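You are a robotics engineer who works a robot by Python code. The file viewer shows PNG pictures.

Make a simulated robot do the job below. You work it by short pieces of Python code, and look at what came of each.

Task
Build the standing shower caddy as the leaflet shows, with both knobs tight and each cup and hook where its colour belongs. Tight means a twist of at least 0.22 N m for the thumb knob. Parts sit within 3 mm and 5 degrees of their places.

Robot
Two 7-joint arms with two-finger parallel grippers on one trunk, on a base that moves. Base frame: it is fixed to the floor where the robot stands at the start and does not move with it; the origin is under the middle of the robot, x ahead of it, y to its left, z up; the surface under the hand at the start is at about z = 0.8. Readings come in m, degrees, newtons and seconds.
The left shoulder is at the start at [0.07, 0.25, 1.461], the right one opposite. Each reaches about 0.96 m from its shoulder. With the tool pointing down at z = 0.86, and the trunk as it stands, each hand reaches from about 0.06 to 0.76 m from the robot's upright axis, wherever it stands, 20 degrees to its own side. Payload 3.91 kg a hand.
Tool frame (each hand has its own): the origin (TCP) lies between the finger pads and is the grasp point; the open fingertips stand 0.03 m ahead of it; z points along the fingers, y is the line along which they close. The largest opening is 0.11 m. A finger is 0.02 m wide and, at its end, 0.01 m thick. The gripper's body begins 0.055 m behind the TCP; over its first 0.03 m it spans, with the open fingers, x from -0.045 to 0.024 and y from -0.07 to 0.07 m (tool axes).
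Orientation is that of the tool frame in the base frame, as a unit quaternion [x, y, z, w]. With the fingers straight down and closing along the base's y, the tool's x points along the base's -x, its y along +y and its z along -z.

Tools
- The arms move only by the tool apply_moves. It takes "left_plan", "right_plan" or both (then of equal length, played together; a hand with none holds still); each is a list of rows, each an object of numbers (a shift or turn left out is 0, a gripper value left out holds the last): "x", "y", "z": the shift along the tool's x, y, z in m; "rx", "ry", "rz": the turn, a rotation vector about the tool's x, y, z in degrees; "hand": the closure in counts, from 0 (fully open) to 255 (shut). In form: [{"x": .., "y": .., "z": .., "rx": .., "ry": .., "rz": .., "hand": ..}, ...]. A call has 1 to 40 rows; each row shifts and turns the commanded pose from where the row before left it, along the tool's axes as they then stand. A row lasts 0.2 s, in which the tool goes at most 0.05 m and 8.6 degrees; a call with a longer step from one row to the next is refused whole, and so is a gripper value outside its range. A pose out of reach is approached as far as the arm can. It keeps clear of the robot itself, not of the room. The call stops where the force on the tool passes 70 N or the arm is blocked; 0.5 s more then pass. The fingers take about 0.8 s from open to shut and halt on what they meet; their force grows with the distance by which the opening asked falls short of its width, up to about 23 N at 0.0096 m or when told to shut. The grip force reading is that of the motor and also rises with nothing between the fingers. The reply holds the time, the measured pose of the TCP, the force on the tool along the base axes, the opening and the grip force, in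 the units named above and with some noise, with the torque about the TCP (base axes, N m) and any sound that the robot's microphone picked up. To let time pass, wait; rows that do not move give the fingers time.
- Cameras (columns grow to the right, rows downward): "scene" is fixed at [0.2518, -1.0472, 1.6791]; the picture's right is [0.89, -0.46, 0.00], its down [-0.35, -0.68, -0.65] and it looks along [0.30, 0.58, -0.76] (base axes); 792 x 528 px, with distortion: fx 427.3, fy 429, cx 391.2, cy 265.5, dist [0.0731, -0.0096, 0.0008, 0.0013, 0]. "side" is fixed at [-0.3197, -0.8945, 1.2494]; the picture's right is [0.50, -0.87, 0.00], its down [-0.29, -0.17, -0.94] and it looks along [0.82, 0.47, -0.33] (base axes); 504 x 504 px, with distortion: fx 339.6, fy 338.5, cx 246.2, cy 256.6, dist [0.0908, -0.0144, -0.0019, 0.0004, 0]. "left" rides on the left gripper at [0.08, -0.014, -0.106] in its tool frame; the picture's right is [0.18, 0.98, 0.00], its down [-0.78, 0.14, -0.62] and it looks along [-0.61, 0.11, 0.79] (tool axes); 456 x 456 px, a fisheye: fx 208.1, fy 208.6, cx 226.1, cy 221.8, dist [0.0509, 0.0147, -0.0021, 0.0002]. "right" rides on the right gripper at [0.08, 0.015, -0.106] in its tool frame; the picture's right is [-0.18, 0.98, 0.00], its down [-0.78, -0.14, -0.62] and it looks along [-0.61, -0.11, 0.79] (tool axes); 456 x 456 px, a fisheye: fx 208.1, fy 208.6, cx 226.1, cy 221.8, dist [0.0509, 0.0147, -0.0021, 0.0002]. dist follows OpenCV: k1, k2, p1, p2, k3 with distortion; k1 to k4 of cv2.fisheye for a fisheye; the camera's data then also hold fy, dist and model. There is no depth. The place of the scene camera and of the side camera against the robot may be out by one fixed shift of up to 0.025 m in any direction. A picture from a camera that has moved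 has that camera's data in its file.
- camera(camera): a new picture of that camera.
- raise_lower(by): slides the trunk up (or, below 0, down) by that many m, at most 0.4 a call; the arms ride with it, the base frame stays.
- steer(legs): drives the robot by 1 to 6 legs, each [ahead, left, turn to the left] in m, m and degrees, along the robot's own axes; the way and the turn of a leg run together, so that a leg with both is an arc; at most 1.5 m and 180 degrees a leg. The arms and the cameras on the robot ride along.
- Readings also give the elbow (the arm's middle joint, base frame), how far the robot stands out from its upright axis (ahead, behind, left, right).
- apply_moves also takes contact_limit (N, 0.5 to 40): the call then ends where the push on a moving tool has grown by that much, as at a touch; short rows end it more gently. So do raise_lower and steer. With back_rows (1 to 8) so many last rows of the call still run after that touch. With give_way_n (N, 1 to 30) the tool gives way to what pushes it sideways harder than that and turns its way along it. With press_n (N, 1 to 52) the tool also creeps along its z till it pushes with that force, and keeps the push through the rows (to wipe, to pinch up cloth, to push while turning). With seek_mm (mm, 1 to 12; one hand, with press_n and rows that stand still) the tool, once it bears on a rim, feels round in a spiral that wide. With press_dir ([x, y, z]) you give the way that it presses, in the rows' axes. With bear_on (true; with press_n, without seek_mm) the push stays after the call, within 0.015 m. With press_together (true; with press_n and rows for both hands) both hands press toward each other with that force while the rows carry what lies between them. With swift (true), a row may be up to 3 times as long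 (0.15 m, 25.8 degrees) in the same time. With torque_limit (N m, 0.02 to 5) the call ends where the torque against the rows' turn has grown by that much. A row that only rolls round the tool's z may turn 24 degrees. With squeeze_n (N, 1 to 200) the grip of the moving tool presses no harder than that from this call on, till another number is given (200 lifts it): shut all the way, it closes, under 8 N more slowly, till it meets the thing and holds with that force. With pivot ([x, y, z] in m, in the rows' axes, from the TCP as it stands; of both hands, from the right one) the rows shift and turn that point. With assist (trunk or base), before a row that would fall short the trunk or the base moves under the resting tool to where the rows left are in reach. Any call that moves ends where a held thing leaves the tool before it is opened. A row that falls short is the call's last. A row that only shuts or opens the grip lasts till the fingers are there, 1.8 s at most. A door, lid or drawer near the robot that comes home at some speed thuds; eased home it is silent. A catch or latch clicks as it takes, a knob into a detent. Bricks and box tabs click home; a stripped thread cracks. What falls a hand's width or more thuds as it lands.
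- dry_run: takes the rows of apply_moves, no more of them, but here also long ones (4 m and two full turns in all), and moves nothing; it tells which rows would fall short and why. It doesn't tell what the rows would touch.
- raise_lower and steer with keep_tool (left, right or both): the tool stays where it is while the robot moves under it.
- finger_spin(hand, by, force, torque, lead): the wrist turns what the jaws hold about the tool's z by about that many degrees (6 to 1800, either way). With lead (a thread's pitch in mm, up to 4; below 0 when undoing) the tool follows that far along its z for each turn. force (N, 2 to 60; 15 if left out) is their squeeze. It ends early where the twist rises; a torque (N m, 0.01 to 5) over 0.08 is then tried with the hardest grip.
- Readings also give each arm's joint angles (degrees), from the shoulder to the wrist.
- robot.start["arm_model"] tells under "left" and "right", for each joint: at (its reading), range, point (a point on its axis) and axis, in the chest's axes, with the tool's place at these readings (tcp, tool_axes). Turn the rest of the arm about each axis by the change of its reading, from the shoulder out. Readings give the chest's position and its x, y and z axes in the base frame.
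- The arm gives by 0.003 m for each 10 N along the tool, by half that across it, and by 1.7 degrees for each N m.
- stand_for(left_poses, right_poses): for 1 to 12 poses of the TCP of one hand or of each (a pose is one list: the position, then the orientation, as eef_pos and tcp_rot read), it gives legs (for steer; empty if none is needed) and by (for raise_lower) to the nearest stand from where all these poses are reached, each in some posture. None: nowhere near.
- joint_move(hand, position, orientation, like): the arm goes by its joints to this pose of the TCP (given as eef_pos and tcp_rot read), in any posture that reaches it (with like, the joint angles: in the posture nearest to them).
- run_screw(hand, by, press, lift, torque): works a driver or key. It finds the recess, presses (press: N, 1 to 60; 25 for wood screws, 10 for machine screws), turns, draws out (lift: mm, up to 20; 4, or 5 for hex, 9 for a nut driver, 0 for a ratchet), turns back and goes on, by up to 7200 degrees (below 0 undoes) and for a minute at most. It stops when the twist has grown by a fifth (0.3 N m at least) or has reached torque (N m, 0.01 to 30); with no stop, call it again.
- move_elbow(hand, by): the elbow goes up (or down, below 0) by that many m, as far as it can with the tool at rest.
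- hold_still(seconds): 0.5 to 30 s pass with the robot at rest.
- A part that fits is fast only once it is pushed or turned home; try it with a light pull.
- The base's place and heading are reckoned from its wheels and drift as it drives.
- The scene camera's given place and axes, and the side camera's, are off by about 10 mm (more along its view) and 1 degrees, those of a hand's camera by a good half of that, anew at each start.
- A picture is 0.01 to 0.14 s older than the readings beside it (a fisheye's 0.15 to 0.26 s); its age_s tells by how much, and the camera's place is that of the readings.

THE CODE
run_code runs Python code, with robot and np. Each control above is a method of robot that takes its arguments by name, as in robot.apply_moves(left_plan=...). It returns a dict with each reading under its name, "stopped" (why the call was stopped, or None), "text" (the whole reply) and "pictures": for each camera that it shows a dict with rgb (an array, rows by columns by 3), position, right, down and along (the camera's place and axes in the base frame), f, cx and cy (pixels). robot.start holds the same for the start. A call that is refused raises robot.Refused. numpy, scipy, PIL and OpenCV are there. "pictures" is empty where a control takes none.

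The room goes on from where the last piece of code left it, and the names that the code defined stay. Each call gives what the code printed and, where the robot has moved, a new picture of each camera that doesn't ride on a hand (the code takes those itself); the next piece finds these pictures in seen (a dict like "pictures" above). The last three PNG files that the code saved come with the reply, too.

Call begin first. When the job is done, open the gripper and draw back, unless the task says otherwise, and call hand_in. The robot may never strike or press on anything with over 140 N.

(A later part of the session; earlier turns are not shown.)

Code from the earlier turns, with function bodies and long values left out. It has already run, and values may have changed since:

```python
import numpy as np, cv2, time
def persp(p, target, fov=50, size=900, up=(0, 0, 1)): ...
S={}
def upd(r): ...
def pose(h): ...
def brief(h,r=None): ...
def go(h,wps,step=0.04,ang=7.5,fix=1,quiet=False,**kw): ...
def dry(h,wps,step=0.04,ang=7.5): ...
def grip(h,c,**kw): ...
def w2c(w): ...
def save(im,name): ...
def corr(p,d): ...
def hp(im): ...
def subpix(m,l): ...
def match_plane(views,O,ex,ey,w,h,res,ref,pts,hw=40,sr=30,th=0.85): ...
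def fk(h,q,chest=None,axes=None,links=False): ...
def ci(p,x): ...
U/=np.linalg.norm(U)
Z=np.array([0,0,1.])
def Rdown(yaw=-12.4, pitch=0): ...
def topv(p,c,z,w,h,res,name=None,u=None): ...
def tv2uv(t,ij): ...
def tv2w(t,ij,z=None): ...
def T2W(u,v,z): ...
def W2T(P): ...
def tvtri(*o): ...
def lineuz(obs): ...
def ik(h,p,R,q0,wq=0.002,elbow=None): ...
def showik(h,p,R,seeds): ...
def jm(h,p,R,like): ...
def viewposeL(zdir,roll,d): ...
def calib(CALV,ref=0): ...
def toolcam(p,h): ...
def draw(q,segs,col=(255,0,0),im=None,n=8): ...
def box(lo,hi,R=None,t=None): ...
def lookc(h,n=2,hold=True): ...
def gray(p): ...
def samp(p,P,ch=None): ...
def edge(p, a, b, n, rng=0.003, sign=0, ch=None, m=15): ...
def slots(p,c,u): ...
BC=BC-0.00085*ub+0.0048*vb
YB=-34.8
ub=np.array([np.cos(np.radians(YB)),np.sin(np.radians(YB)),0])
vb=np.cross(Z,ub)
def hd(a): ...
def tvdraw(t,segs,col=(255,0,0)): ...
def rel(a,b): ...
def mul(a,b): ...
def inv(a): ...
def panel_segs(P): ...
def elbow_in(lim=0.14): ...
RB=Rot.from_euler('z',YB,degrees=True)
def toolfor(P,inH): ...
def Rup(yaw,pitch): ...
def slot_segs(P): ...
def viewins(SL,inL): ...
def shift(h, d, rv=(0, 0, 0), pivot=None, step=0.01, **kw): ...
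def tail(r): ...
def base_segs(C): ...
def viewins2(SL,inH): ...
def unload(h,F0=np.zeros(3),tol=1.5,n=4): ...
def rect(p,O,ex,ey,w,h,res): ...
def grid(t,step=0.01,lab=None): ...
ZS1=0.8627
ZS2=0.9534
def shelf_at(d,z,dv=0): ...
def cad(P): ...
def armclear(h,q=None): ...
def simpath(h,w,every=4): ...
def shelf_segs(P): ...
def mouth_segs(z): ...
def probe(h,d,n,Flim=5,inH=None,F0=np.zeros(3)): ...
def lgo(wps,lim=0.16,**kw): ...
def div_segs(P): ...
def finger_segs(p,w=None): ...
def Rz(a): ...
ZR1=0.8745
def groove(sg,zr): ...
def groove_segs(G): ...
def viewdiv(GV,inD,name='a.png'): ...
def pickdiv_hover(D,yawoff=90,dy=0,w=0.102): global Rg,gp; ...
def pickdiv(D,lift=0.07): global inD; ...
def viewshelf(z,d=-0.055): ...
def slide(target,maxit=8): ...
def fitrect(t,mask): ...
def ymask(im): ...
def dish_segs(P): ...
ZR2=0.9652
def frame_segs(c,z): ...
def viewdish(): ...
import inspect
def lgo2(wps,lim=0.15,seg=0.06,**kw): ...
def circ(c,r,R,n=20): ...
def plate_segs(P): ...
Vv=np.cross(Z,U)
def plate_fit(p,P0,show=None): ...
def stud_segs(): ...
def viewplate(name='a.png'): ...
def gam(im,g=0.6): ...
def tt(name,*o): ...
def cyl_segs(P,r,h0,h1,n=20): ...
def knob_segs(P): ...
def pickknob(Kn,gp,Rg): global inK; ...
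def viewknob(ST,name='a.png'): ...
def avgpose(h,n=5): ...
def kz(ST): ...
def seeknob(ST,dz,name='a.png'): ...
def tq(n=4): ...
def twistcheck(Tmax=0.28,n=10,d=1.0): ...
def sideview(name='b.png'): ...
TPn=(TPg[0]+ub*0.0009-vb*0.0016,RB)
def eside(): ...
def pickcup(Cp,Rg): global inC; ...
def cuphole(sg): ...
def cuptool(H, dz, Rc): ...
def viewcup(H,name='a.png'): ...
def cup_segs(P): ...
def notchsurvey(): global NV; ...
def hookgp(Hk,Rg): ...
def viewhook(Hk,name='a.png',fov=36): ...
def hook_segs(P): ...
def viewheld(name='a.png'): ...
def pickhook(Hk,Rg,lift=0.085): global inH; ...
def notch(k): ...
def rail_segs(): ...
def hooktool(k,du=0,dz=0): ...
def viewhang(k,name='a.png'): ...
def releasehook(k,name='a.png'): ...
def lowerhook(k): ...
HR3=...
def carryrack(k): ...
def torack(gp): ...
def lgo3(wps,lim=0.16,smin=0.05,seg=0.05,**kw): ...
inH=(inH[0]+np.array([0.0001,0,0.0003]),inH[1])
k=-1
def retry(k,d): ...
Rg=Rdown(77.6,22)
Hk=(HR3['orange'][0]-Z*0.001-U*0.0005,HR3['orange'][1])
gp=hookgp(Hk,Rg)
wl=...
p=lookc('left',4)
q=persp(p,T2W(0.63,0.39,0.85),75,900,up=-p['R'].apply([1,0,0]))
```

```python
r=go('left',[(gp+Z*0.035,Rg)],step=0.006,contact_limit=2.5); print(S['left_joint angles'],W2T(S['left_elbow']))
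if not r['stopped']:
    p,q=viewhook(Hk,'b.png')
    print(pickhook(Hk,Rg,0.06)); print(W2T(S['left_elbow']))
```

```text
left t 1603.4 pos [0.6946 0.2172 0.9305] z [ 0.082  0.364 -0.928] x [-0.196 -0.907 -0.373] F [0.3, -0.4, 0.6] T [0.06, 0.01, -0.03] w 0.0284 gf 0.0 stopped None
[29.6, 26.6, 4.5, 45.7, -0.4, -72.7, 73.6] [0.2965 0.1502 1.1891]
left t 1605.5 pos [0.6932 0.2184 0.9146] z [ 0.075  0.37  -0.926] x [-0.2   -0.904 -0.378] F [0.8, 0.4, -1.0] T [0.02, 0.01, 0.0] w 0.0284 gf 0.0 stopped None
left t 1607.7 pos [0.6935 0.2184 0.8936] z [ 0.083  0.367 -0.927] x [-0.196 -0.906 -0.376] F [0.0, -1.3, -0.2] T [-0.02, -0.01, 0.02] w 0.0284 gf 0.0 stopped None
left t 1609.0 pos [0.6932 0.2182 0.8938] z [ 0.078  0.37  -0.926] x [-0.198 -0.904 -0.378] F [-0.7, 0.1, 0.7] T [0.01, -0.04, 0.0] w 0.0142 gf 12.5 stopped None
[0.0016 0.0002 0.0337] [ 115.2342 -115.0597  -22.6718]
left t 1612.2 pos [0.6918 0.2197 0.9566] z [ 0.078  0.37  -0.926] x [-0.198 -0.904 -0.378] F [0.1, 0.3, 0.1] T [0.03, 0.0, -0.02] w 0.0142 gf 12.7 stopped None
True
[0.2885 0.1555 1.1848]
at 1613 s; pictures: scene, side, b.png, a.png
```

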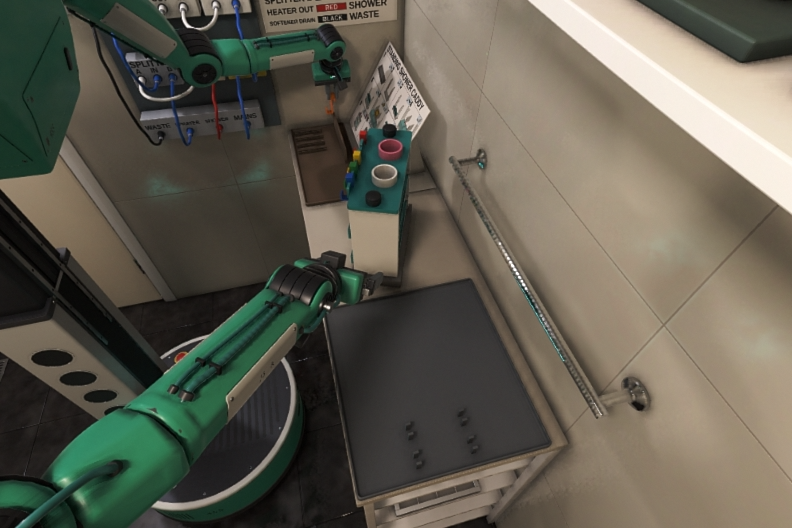

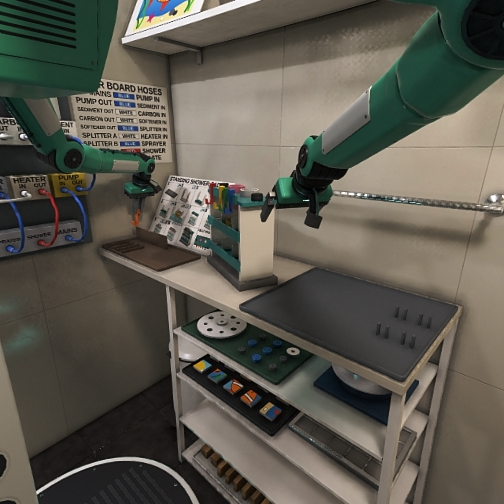

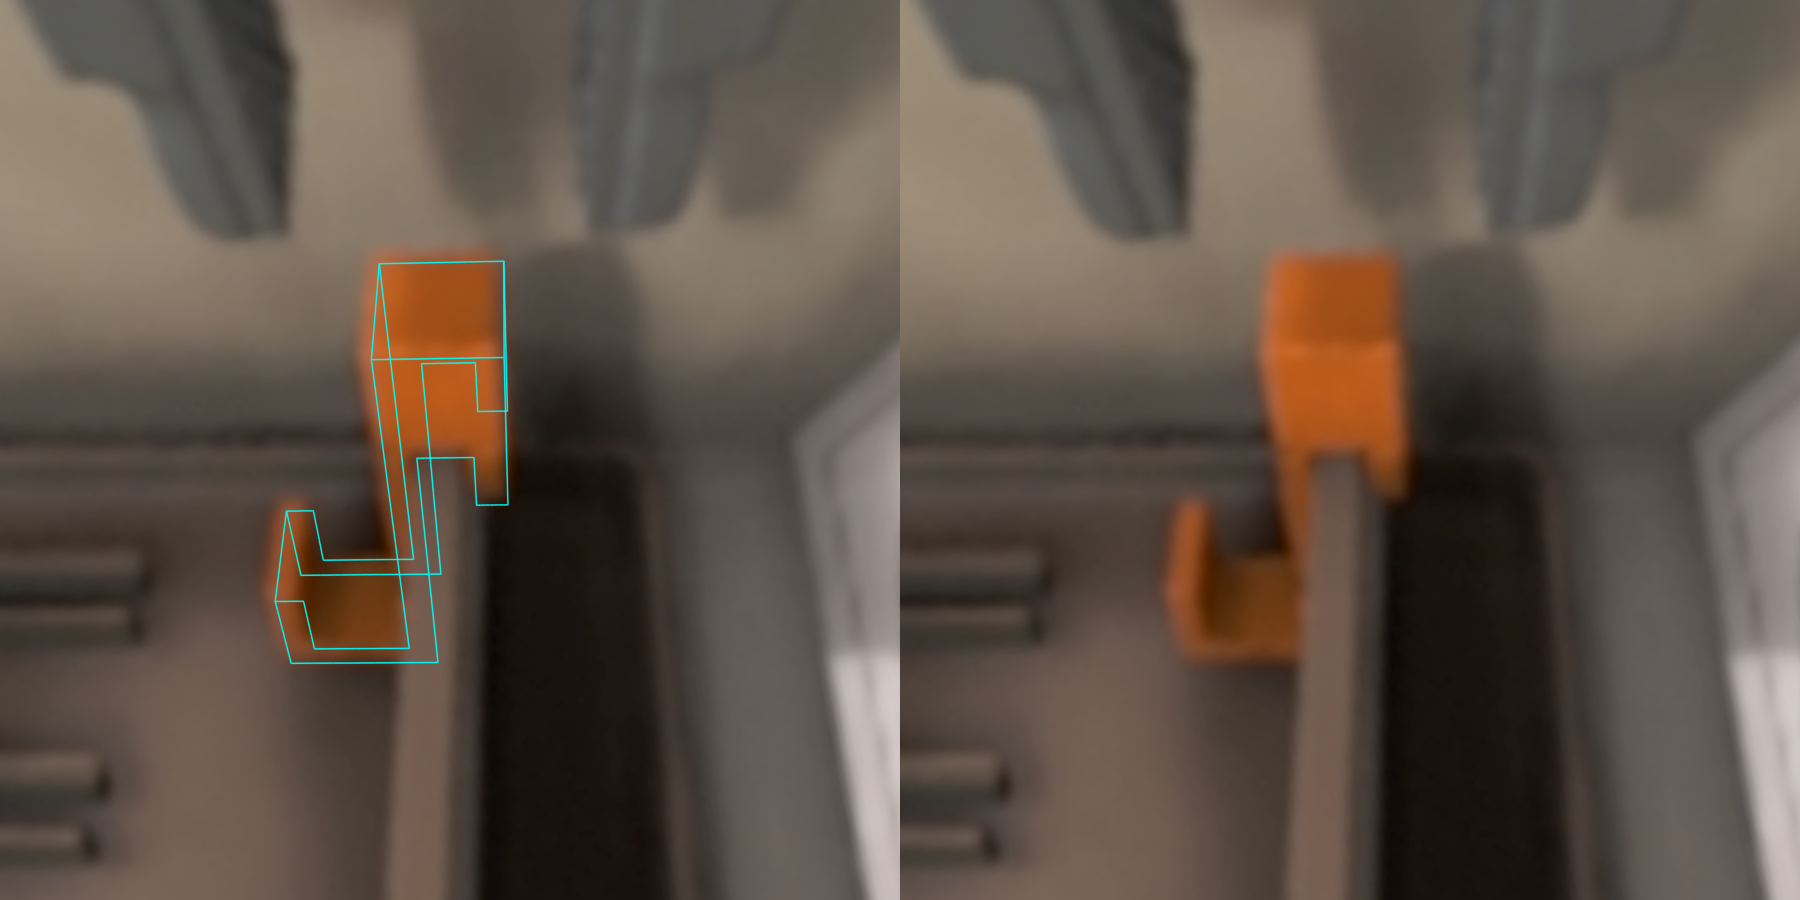

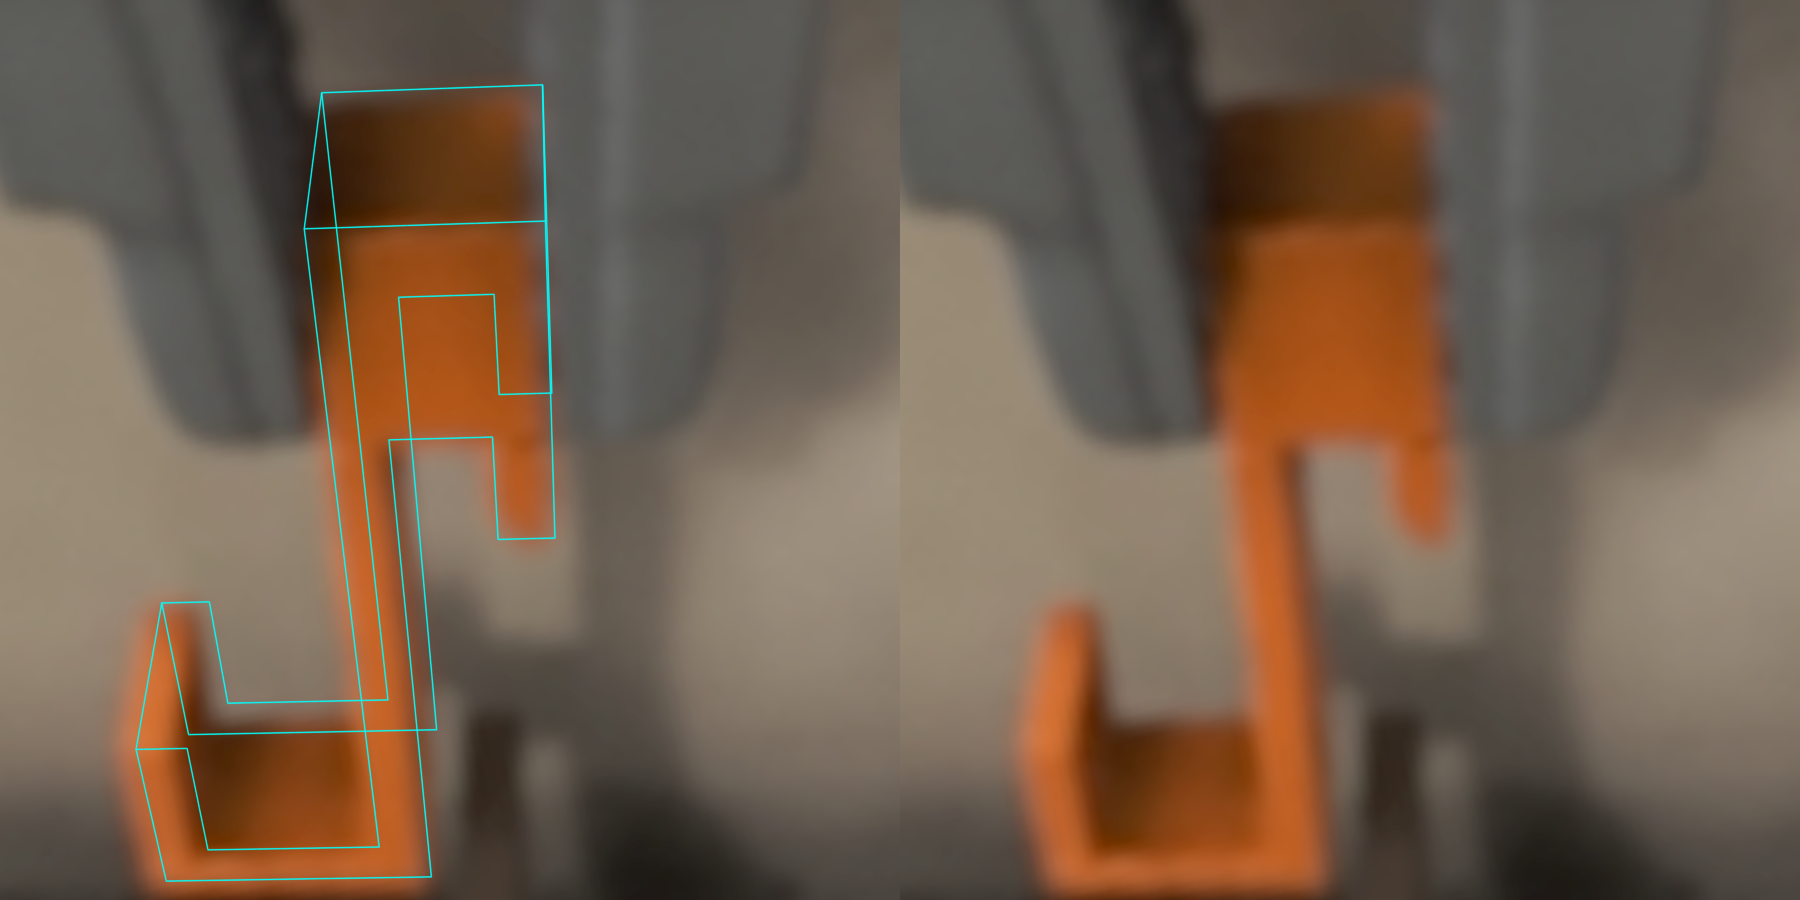

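```python
inH=(inH[0]+np.array([0.0001,0,0.0005]),inH[1])
ok=lgo3([(T2W(0.625,0.28,0.985),None)],lim=0.17,smin=0.03)
k=1; rr=carryrack(k)
```

```text
L [0.6233 0.2781 0.9851] [22.5, 23.1, 3.5, 68.6, -1.9, -89.1, 78.2] [0.258 0.129 1.158] 0.078
L [ 0.6001 -0.1347  1.1317] [64.5, 28.4, -84.1, 99.5, 51.7, -103.7, 136.7] [0.43  0.142 1.332] 0.274
STOPPED: stopped in row 6 (left hand): the force on the tool changed by as much as was asked; the commanded pose now lies on the row's line, as far along as the tool got
left t 1635.2 pos [ 0.5733 -0.2711  1.125 ] z [ 0.213  0.313 -0.926] x [-0.53  -0.759 -0.378] F [-1.2, 0.9, -0.6] T [0.04, 0.08, 0.02] w 0.0142 gf 12.7 stopped stopped in row 6 (left hand): the force on the tool changed by as much as was asked; the commanded pose now lies on the row's line, as far along as the tool got
hook [ 0.6  0.3 20. ] [0.  0.2 0. ]
at 1636 s; pictures: scene, side, a.png
```

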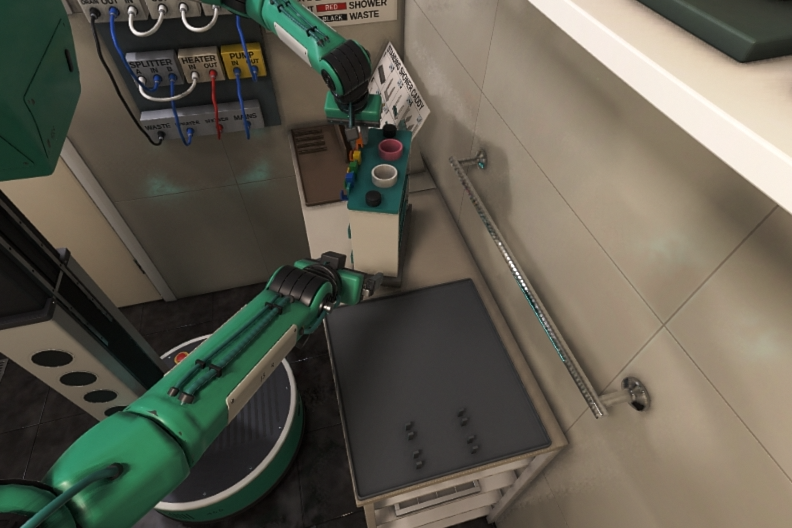

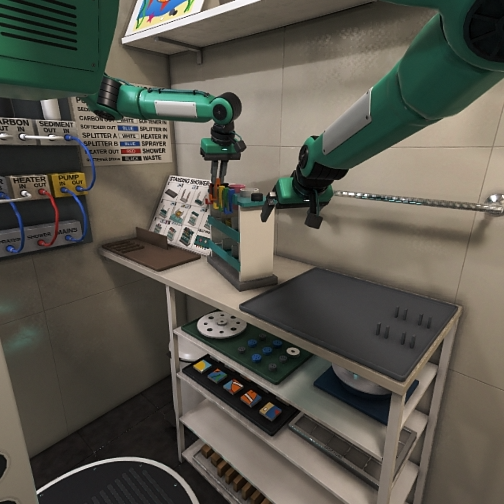

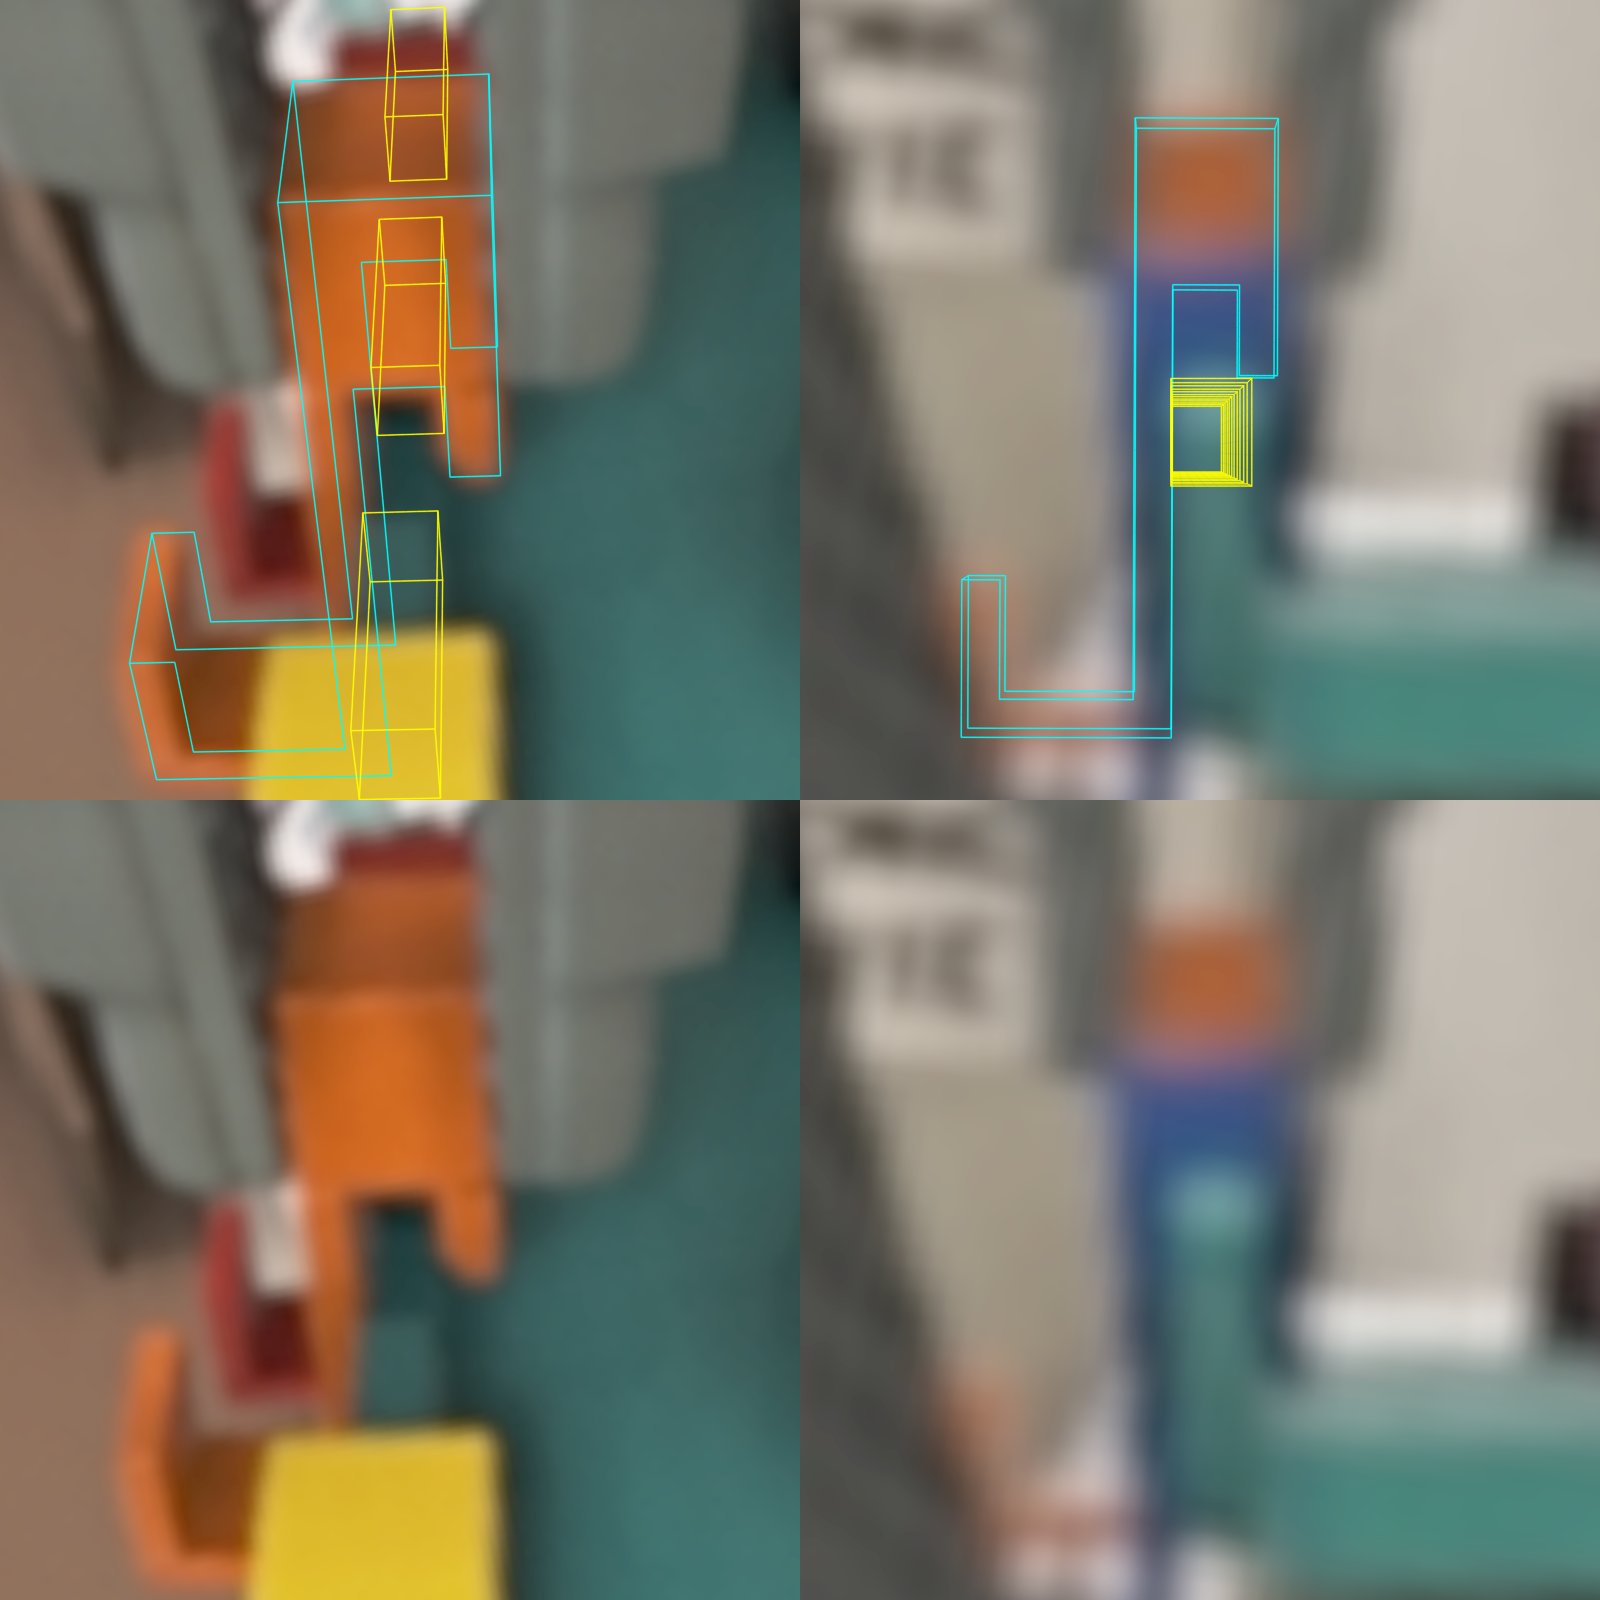

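```python
shift('left',-ub*0.0004)
print(lowerhook(k))
```

```text
STOPPED: stopped in row 15 (left hand): the force on the tool changed by as much as was asked; the commanded pose now lies on the row's line, as far along as the tool got
left t 1640.2 pos [ 0.5731 -0.2704  1.106 ] z [ 0.216  0.312 -0.925] x [-0.529 -0.759 -0.379] F [-0.8, -0.6, 0.8] T [-0.02, -0.04, 0.01] w 0.0142 gf 12.4 stopped stopped in row 15 (left hand): the force on the tool changed by as much as was asked; the commanded pose now lies on the row's line, as far along as the tool got
[-0.0632 -0.0317 -0.03  ] [-0.4  1.1  0.8]
[-57.7  40.2 249.9] [-0.1  1.   2.2] [0.01 0.01 0.04]
[-57.7  40.1 249.9] [0.9 0.7 4.5] [ 0.03 -0.05  0.02]
force [0.22 0.16 0.16]
True
at 1648 s; pictures: scene, side, a.png
```

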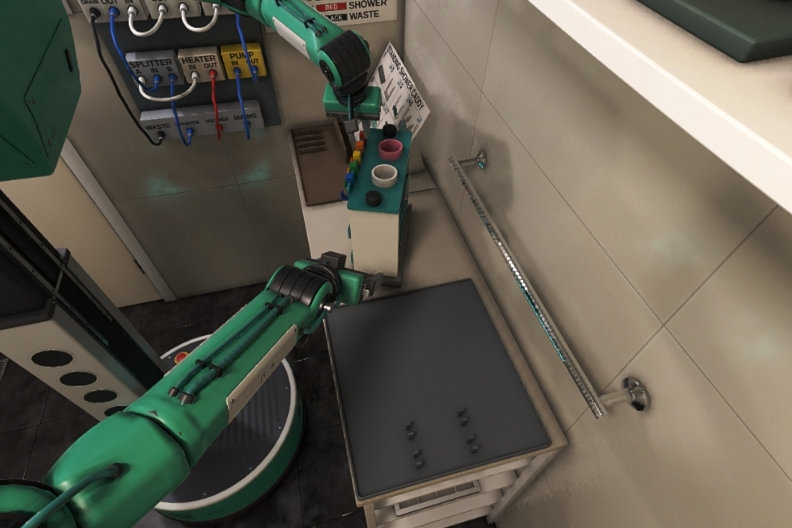

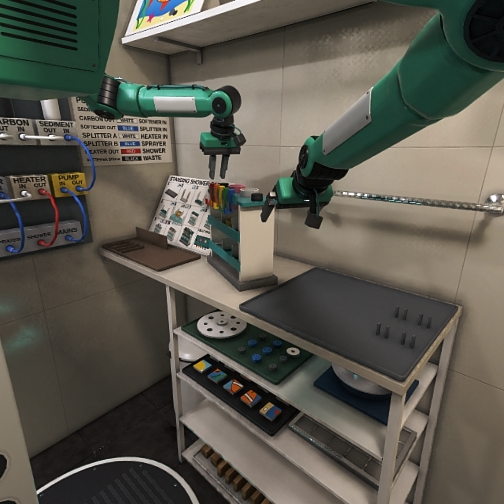

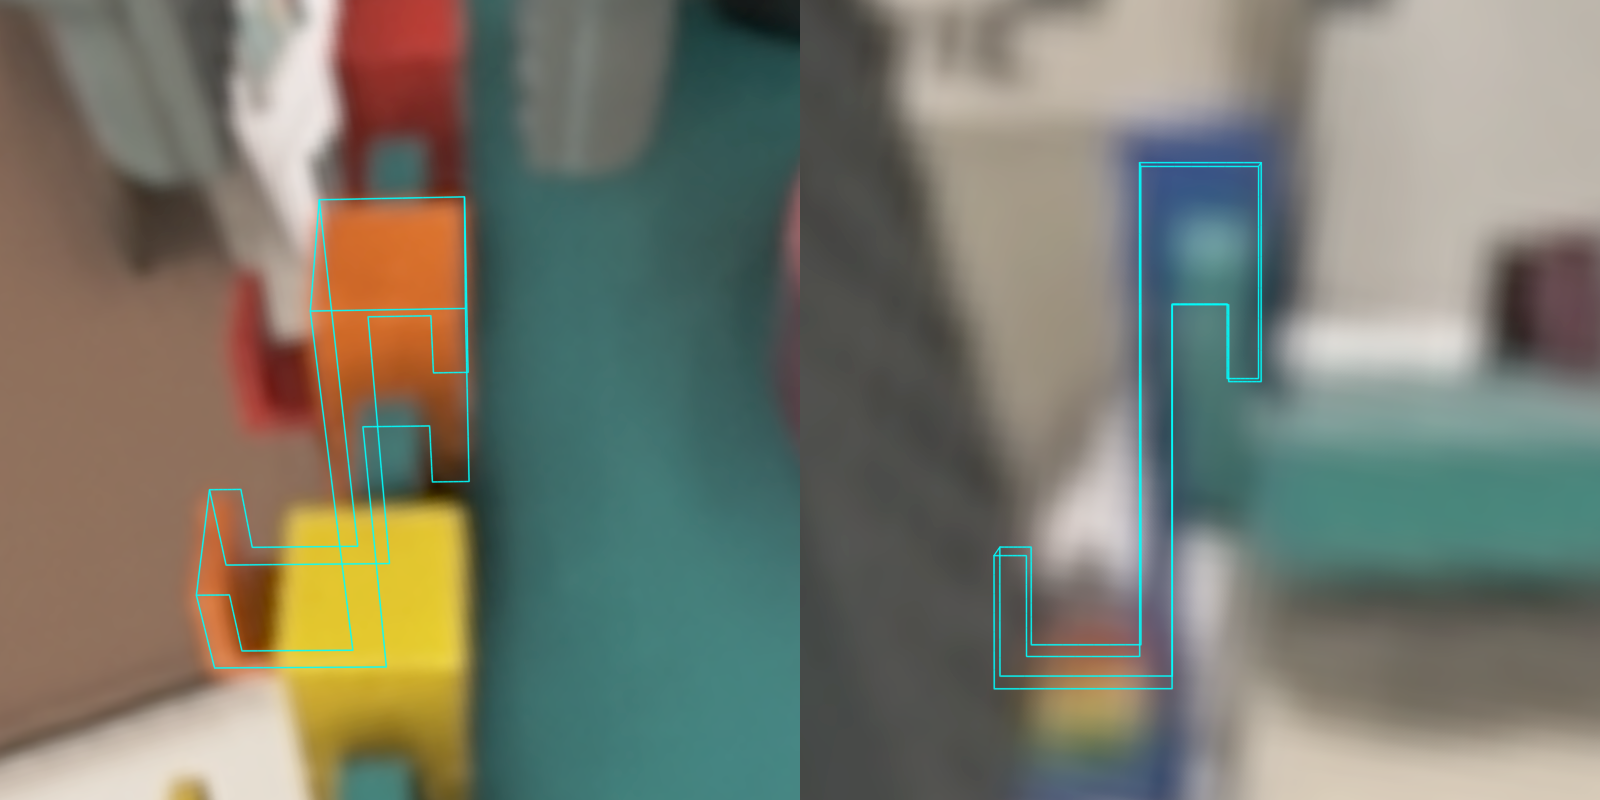

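```python
grip('left',0)
ok=lgo3([(TPn[0]-ub*0.02+Z*0.105,Rdown(YB,6))],lim=0.16)
pT=lookc('left',6)
t=topv(pT,TPn[0]-ub*0.012,1.085,0.34,0.17,0.0002,u=ub); t['rgb']=gam(t['rgb'],0.75)
s=[]
for kk in range(-2,3): N=notch(kk); s+=box([-0.0075,-0.008,0.0185],[0.0075,0.008,0.0185],RB,N[0])
for sg in (1,-1): s+=circ(cuphole(sg)+Z*0.021,0.027,RB,30)+circ(BC+vb*0.125*sg+Z*(1.081-BC[2]),0.016,RB,24)
save(tvdraw(t,s,(0,255,255)),'a.png')
for j in range(5):
    if S['left_elbow'][2]<1.24 or S['left_joint angles'][5]<-111: break
    upd(robot.move_elbow(hand='left',by=-0.03)); print(W2T(S['left_elbow']),S['left_joint angles'])
ok=lgo3([(T2W(0.67,-0.05,1.16),Rdown(-10,12)),(T2W(0.68,0.07,1.15),Rdown(0,14)),(T2W(0.66,0.12,1.02),Rdown(5,10)),(T2W(0.55,0.14,0.96),Rdown(0,5))],lim=0.15,smin=0.03)
```

```text
L [ 0.6417 -0.1816  1.1681] [72.9, 29.8, -85.5, 94.5, 70.6, -82.6, 42.4] [0.442 0.149 1.384] 0.266
[0.4387 0.1492 1.3614] [68.6, 29.3, -79.5, 94.5, 67.4, -86.5, 41.0]
[0.425  0.1405 1.3318] [63.6, 28.2, -72.7, 94.4, 63.2, -90.7, 39.0]
[0.418  0.133  1.3067] [58.8, 26.7, -66.2, 94.4, 59.0, -94.8, 36.7]
[0.4077 0.1226 1.2828] [54.8, 24.7, -60.1, 94.5, 54.9, -98.8, 34.2]
[0.3918 0.0966 1.2474] [48.7, 20.9, -51.1, 94.4, 47.8, -104.3, 29.6]
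in [0.35 0.17 1.25] 0.21 -> [0.34 0.14 1.21] 0.18
in [0.32 0.16 1.21] 0.18 -> [0.32 0.13 1.2 ] 0.16
in [0.31 0.15 1.2 ] 0.16 -> [0.31 0.13 1.18] 0.14
in [0.28 0.15 1.18] 0.14 -> [0.28 0.11 1.16] 0.1
L [0.5492 0.1399 0.9605] [6.3, 23.9, -0.2, 90.6, 22.9, -91.7, 12.8] [0.16  0.131 1.127] 0.129
at 1673 s; pictures: scene, side, a.png
```

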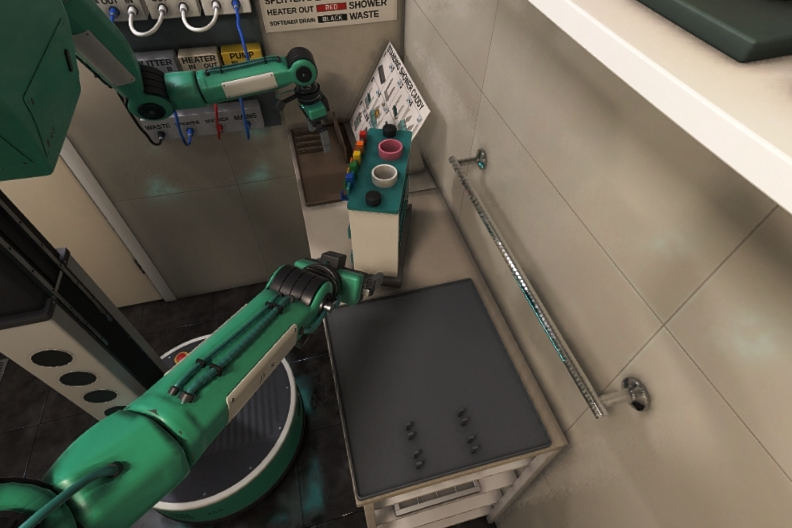

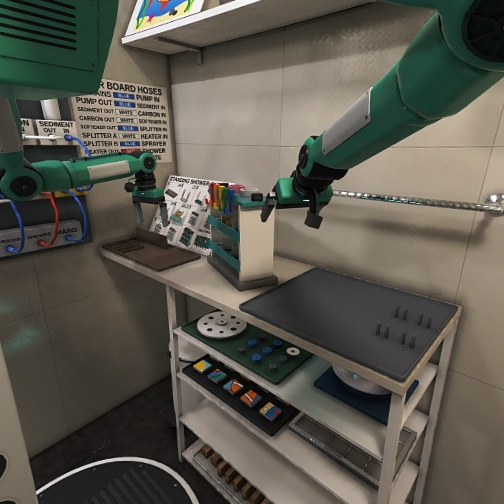

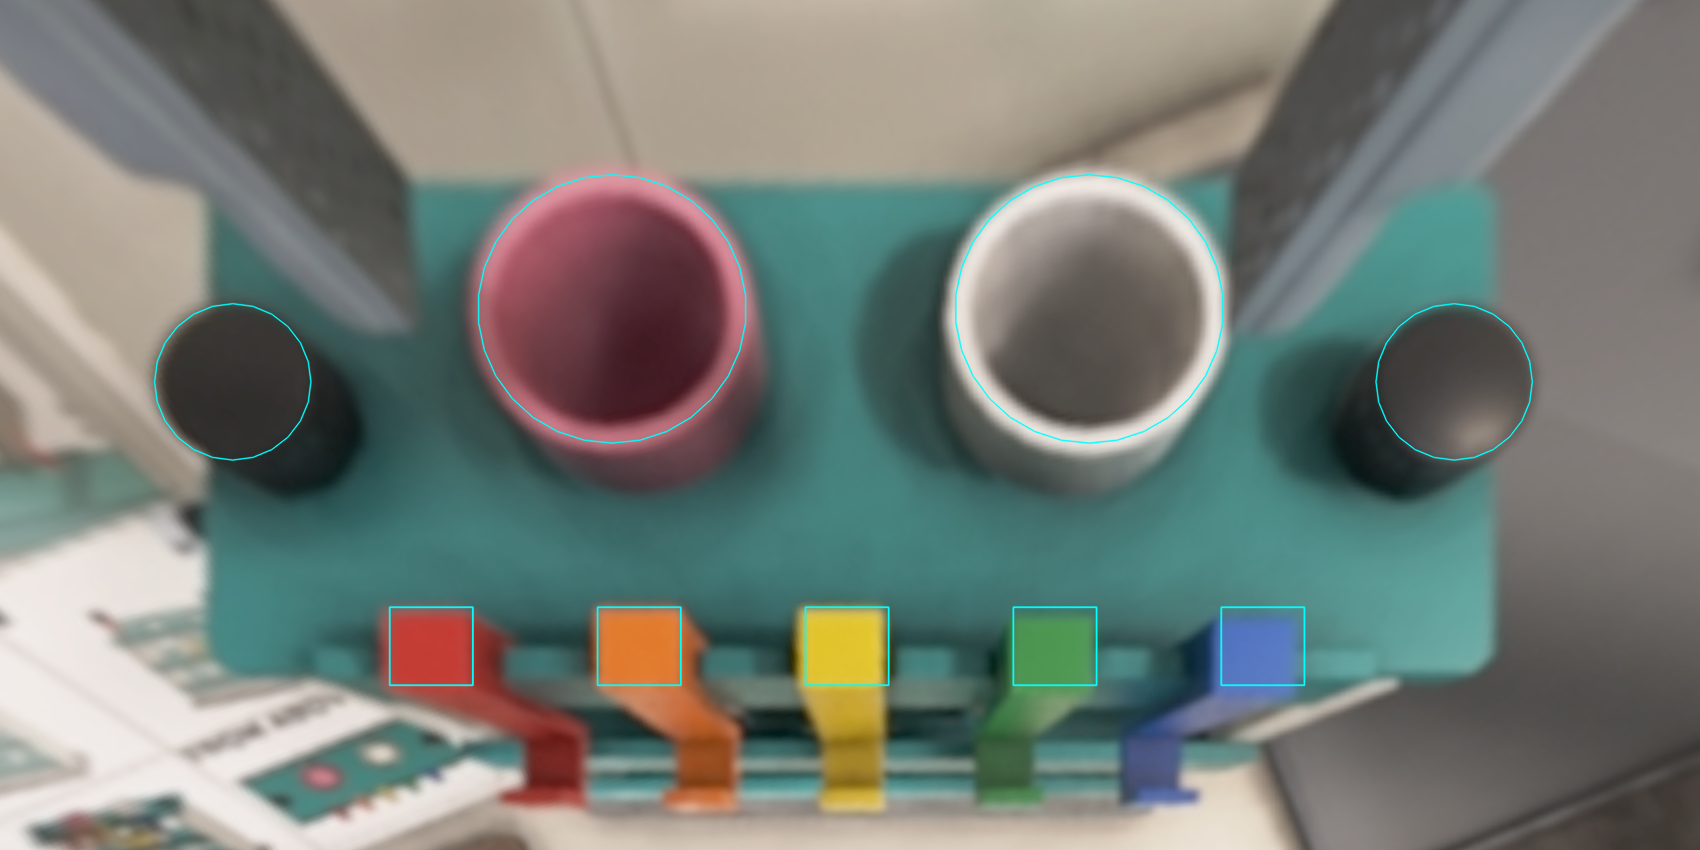

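```python
w1=[(T2W(0.44,-0.42,1.08),Rdown(25,45)),(T2W(0.46,-0.20,1.075),Rdown(0,48))]
dry('right',w1); simpath('right',w1,4)
r=go('right',w1,step=0.03,fix=0); print(S['right_joint angles'],W2T(S['right_elbow']))
pF=lookc('right',8)
t=rect(pF,BC-ub*0.066+vb*0.17+Z*(1.115-BC[2]),-vb,-Z,0.34,0.32,0.00022); save(gam(t['rgb'],0.7),'a.png')
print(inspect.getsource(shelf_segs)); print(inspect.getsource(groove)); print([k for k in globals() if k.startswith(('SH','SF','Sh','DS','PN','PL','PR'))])
```

```text
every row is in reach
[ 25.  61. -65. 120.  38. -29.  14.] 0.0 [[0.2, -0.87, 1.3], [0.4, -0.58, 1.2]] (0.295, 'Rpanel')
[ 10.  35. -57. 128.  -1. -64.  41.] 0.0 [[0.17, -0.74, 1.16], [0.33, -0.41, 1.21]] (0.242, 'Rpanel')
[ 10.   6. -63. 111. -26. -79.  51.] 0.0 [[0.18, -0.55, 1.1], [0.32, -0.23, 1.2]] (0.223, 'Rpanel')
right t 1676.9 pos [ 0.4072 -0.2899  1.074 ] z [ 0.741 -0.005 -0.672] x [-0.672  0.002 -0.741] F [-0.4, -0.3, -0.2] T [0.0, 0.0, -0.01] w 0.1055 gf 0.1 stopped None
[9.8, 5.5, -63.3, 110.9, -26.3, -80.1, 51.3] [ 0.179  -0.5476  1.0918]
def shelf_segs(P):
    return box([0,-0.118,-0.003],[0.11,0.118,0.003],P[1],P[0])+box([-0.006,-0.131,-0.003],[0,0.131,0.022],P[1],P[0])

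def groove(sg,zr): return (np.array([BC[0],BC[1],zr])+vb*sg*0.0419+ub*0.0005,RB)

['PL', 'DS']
at 1677 s; pictures: scene, side, a.png
```

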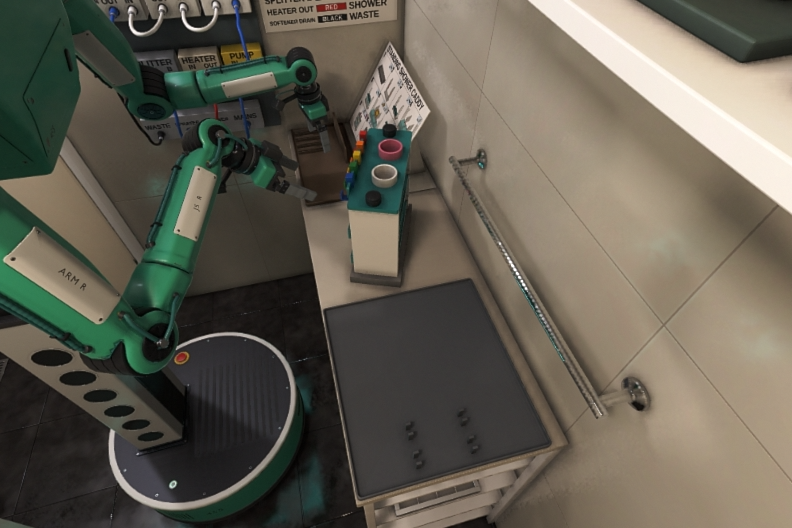

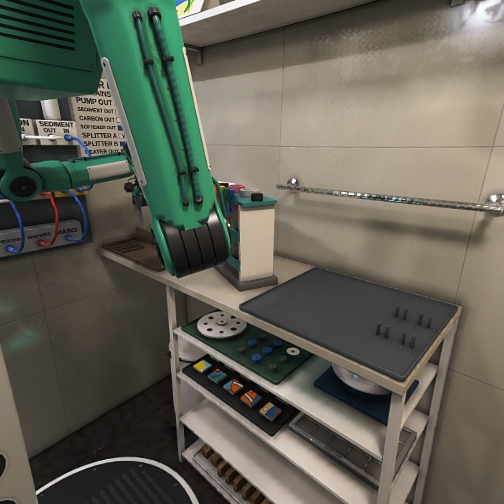

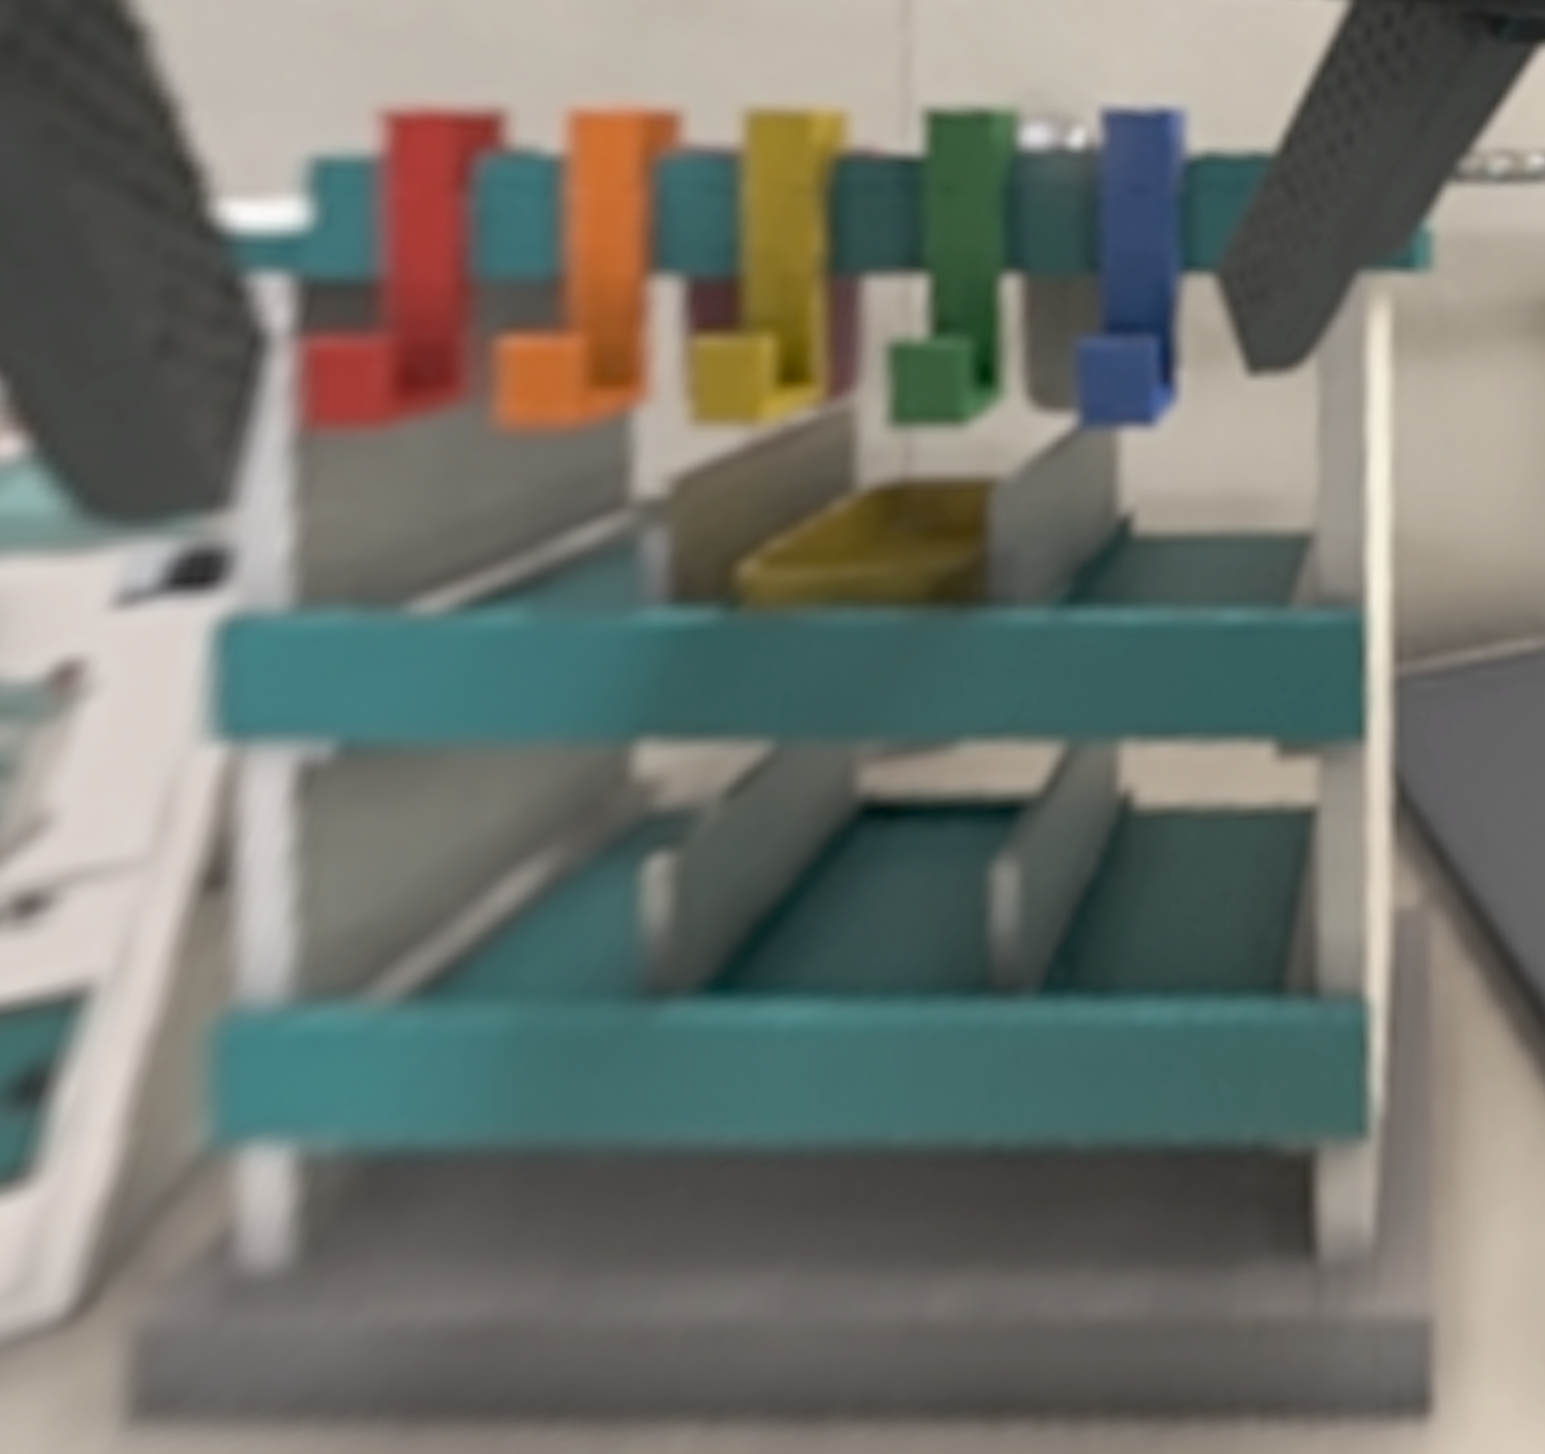

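```python
def caddy_segs():
    s=[]
    for zs in (ZS1,ZS2): s+=shelf_segs((np.array([BC[0],BC[1],zs])-ub*0.055,RB))
    for zr in (ZR1,ZR2):
        for sg in (1,-1): G_=groove(sg,zr); s+=div_segs((G_[0]-Z*0.0087,RB))
    for sg in (1,-1): s+=box([-0.055,-0.006,0],[0.055,0.006,0.23],RB,BC+vb*0.125*sg)
    return s
q=persp(pF,BC+Z*0.11,62,1300,up=Z); save(draw(q,caddy_segs(),(255,0,0),gam(q['rgb'],0.7)),'a.png')
pr2=BC-vb*0.30-ub*0.035; pr2[2]=0.96
w1=[(T2W(0.44,-0.42,1.04),Rdown(25,45)),(pr2,Rdown(50,48))]
dry('right',w1)
r=go('right',w1,step=0.03,fix=0); pS=lookc('right',8); print(cad(pS['position']))
q=persp(pS,BC-ub*0.03-vb*0.13+Z*0.13,66,1400,up=Z); im=gam(q['rgb'],0.7)
save(np.hstack([draw(q,caddy_segs(),(255,0,0),im.copy())[:,350:1100],im[:,350:1100]]),'b.png')
```

```text
every row is in reach
right t 1681.1 pos [ 0.4062 -0.5541  0.9625] z [ 0.474  0.573 -0.668] x [-0.429 -0.512 -0.744] F [0.2, 0.3, -0.5] T [0.0, 0.01, 0.0] w 0.1055 gf 0.0 stopped None
[-0.063 -0.434  0.146]
at 1682 s; pictures: scene, side, a.png, b.png
```

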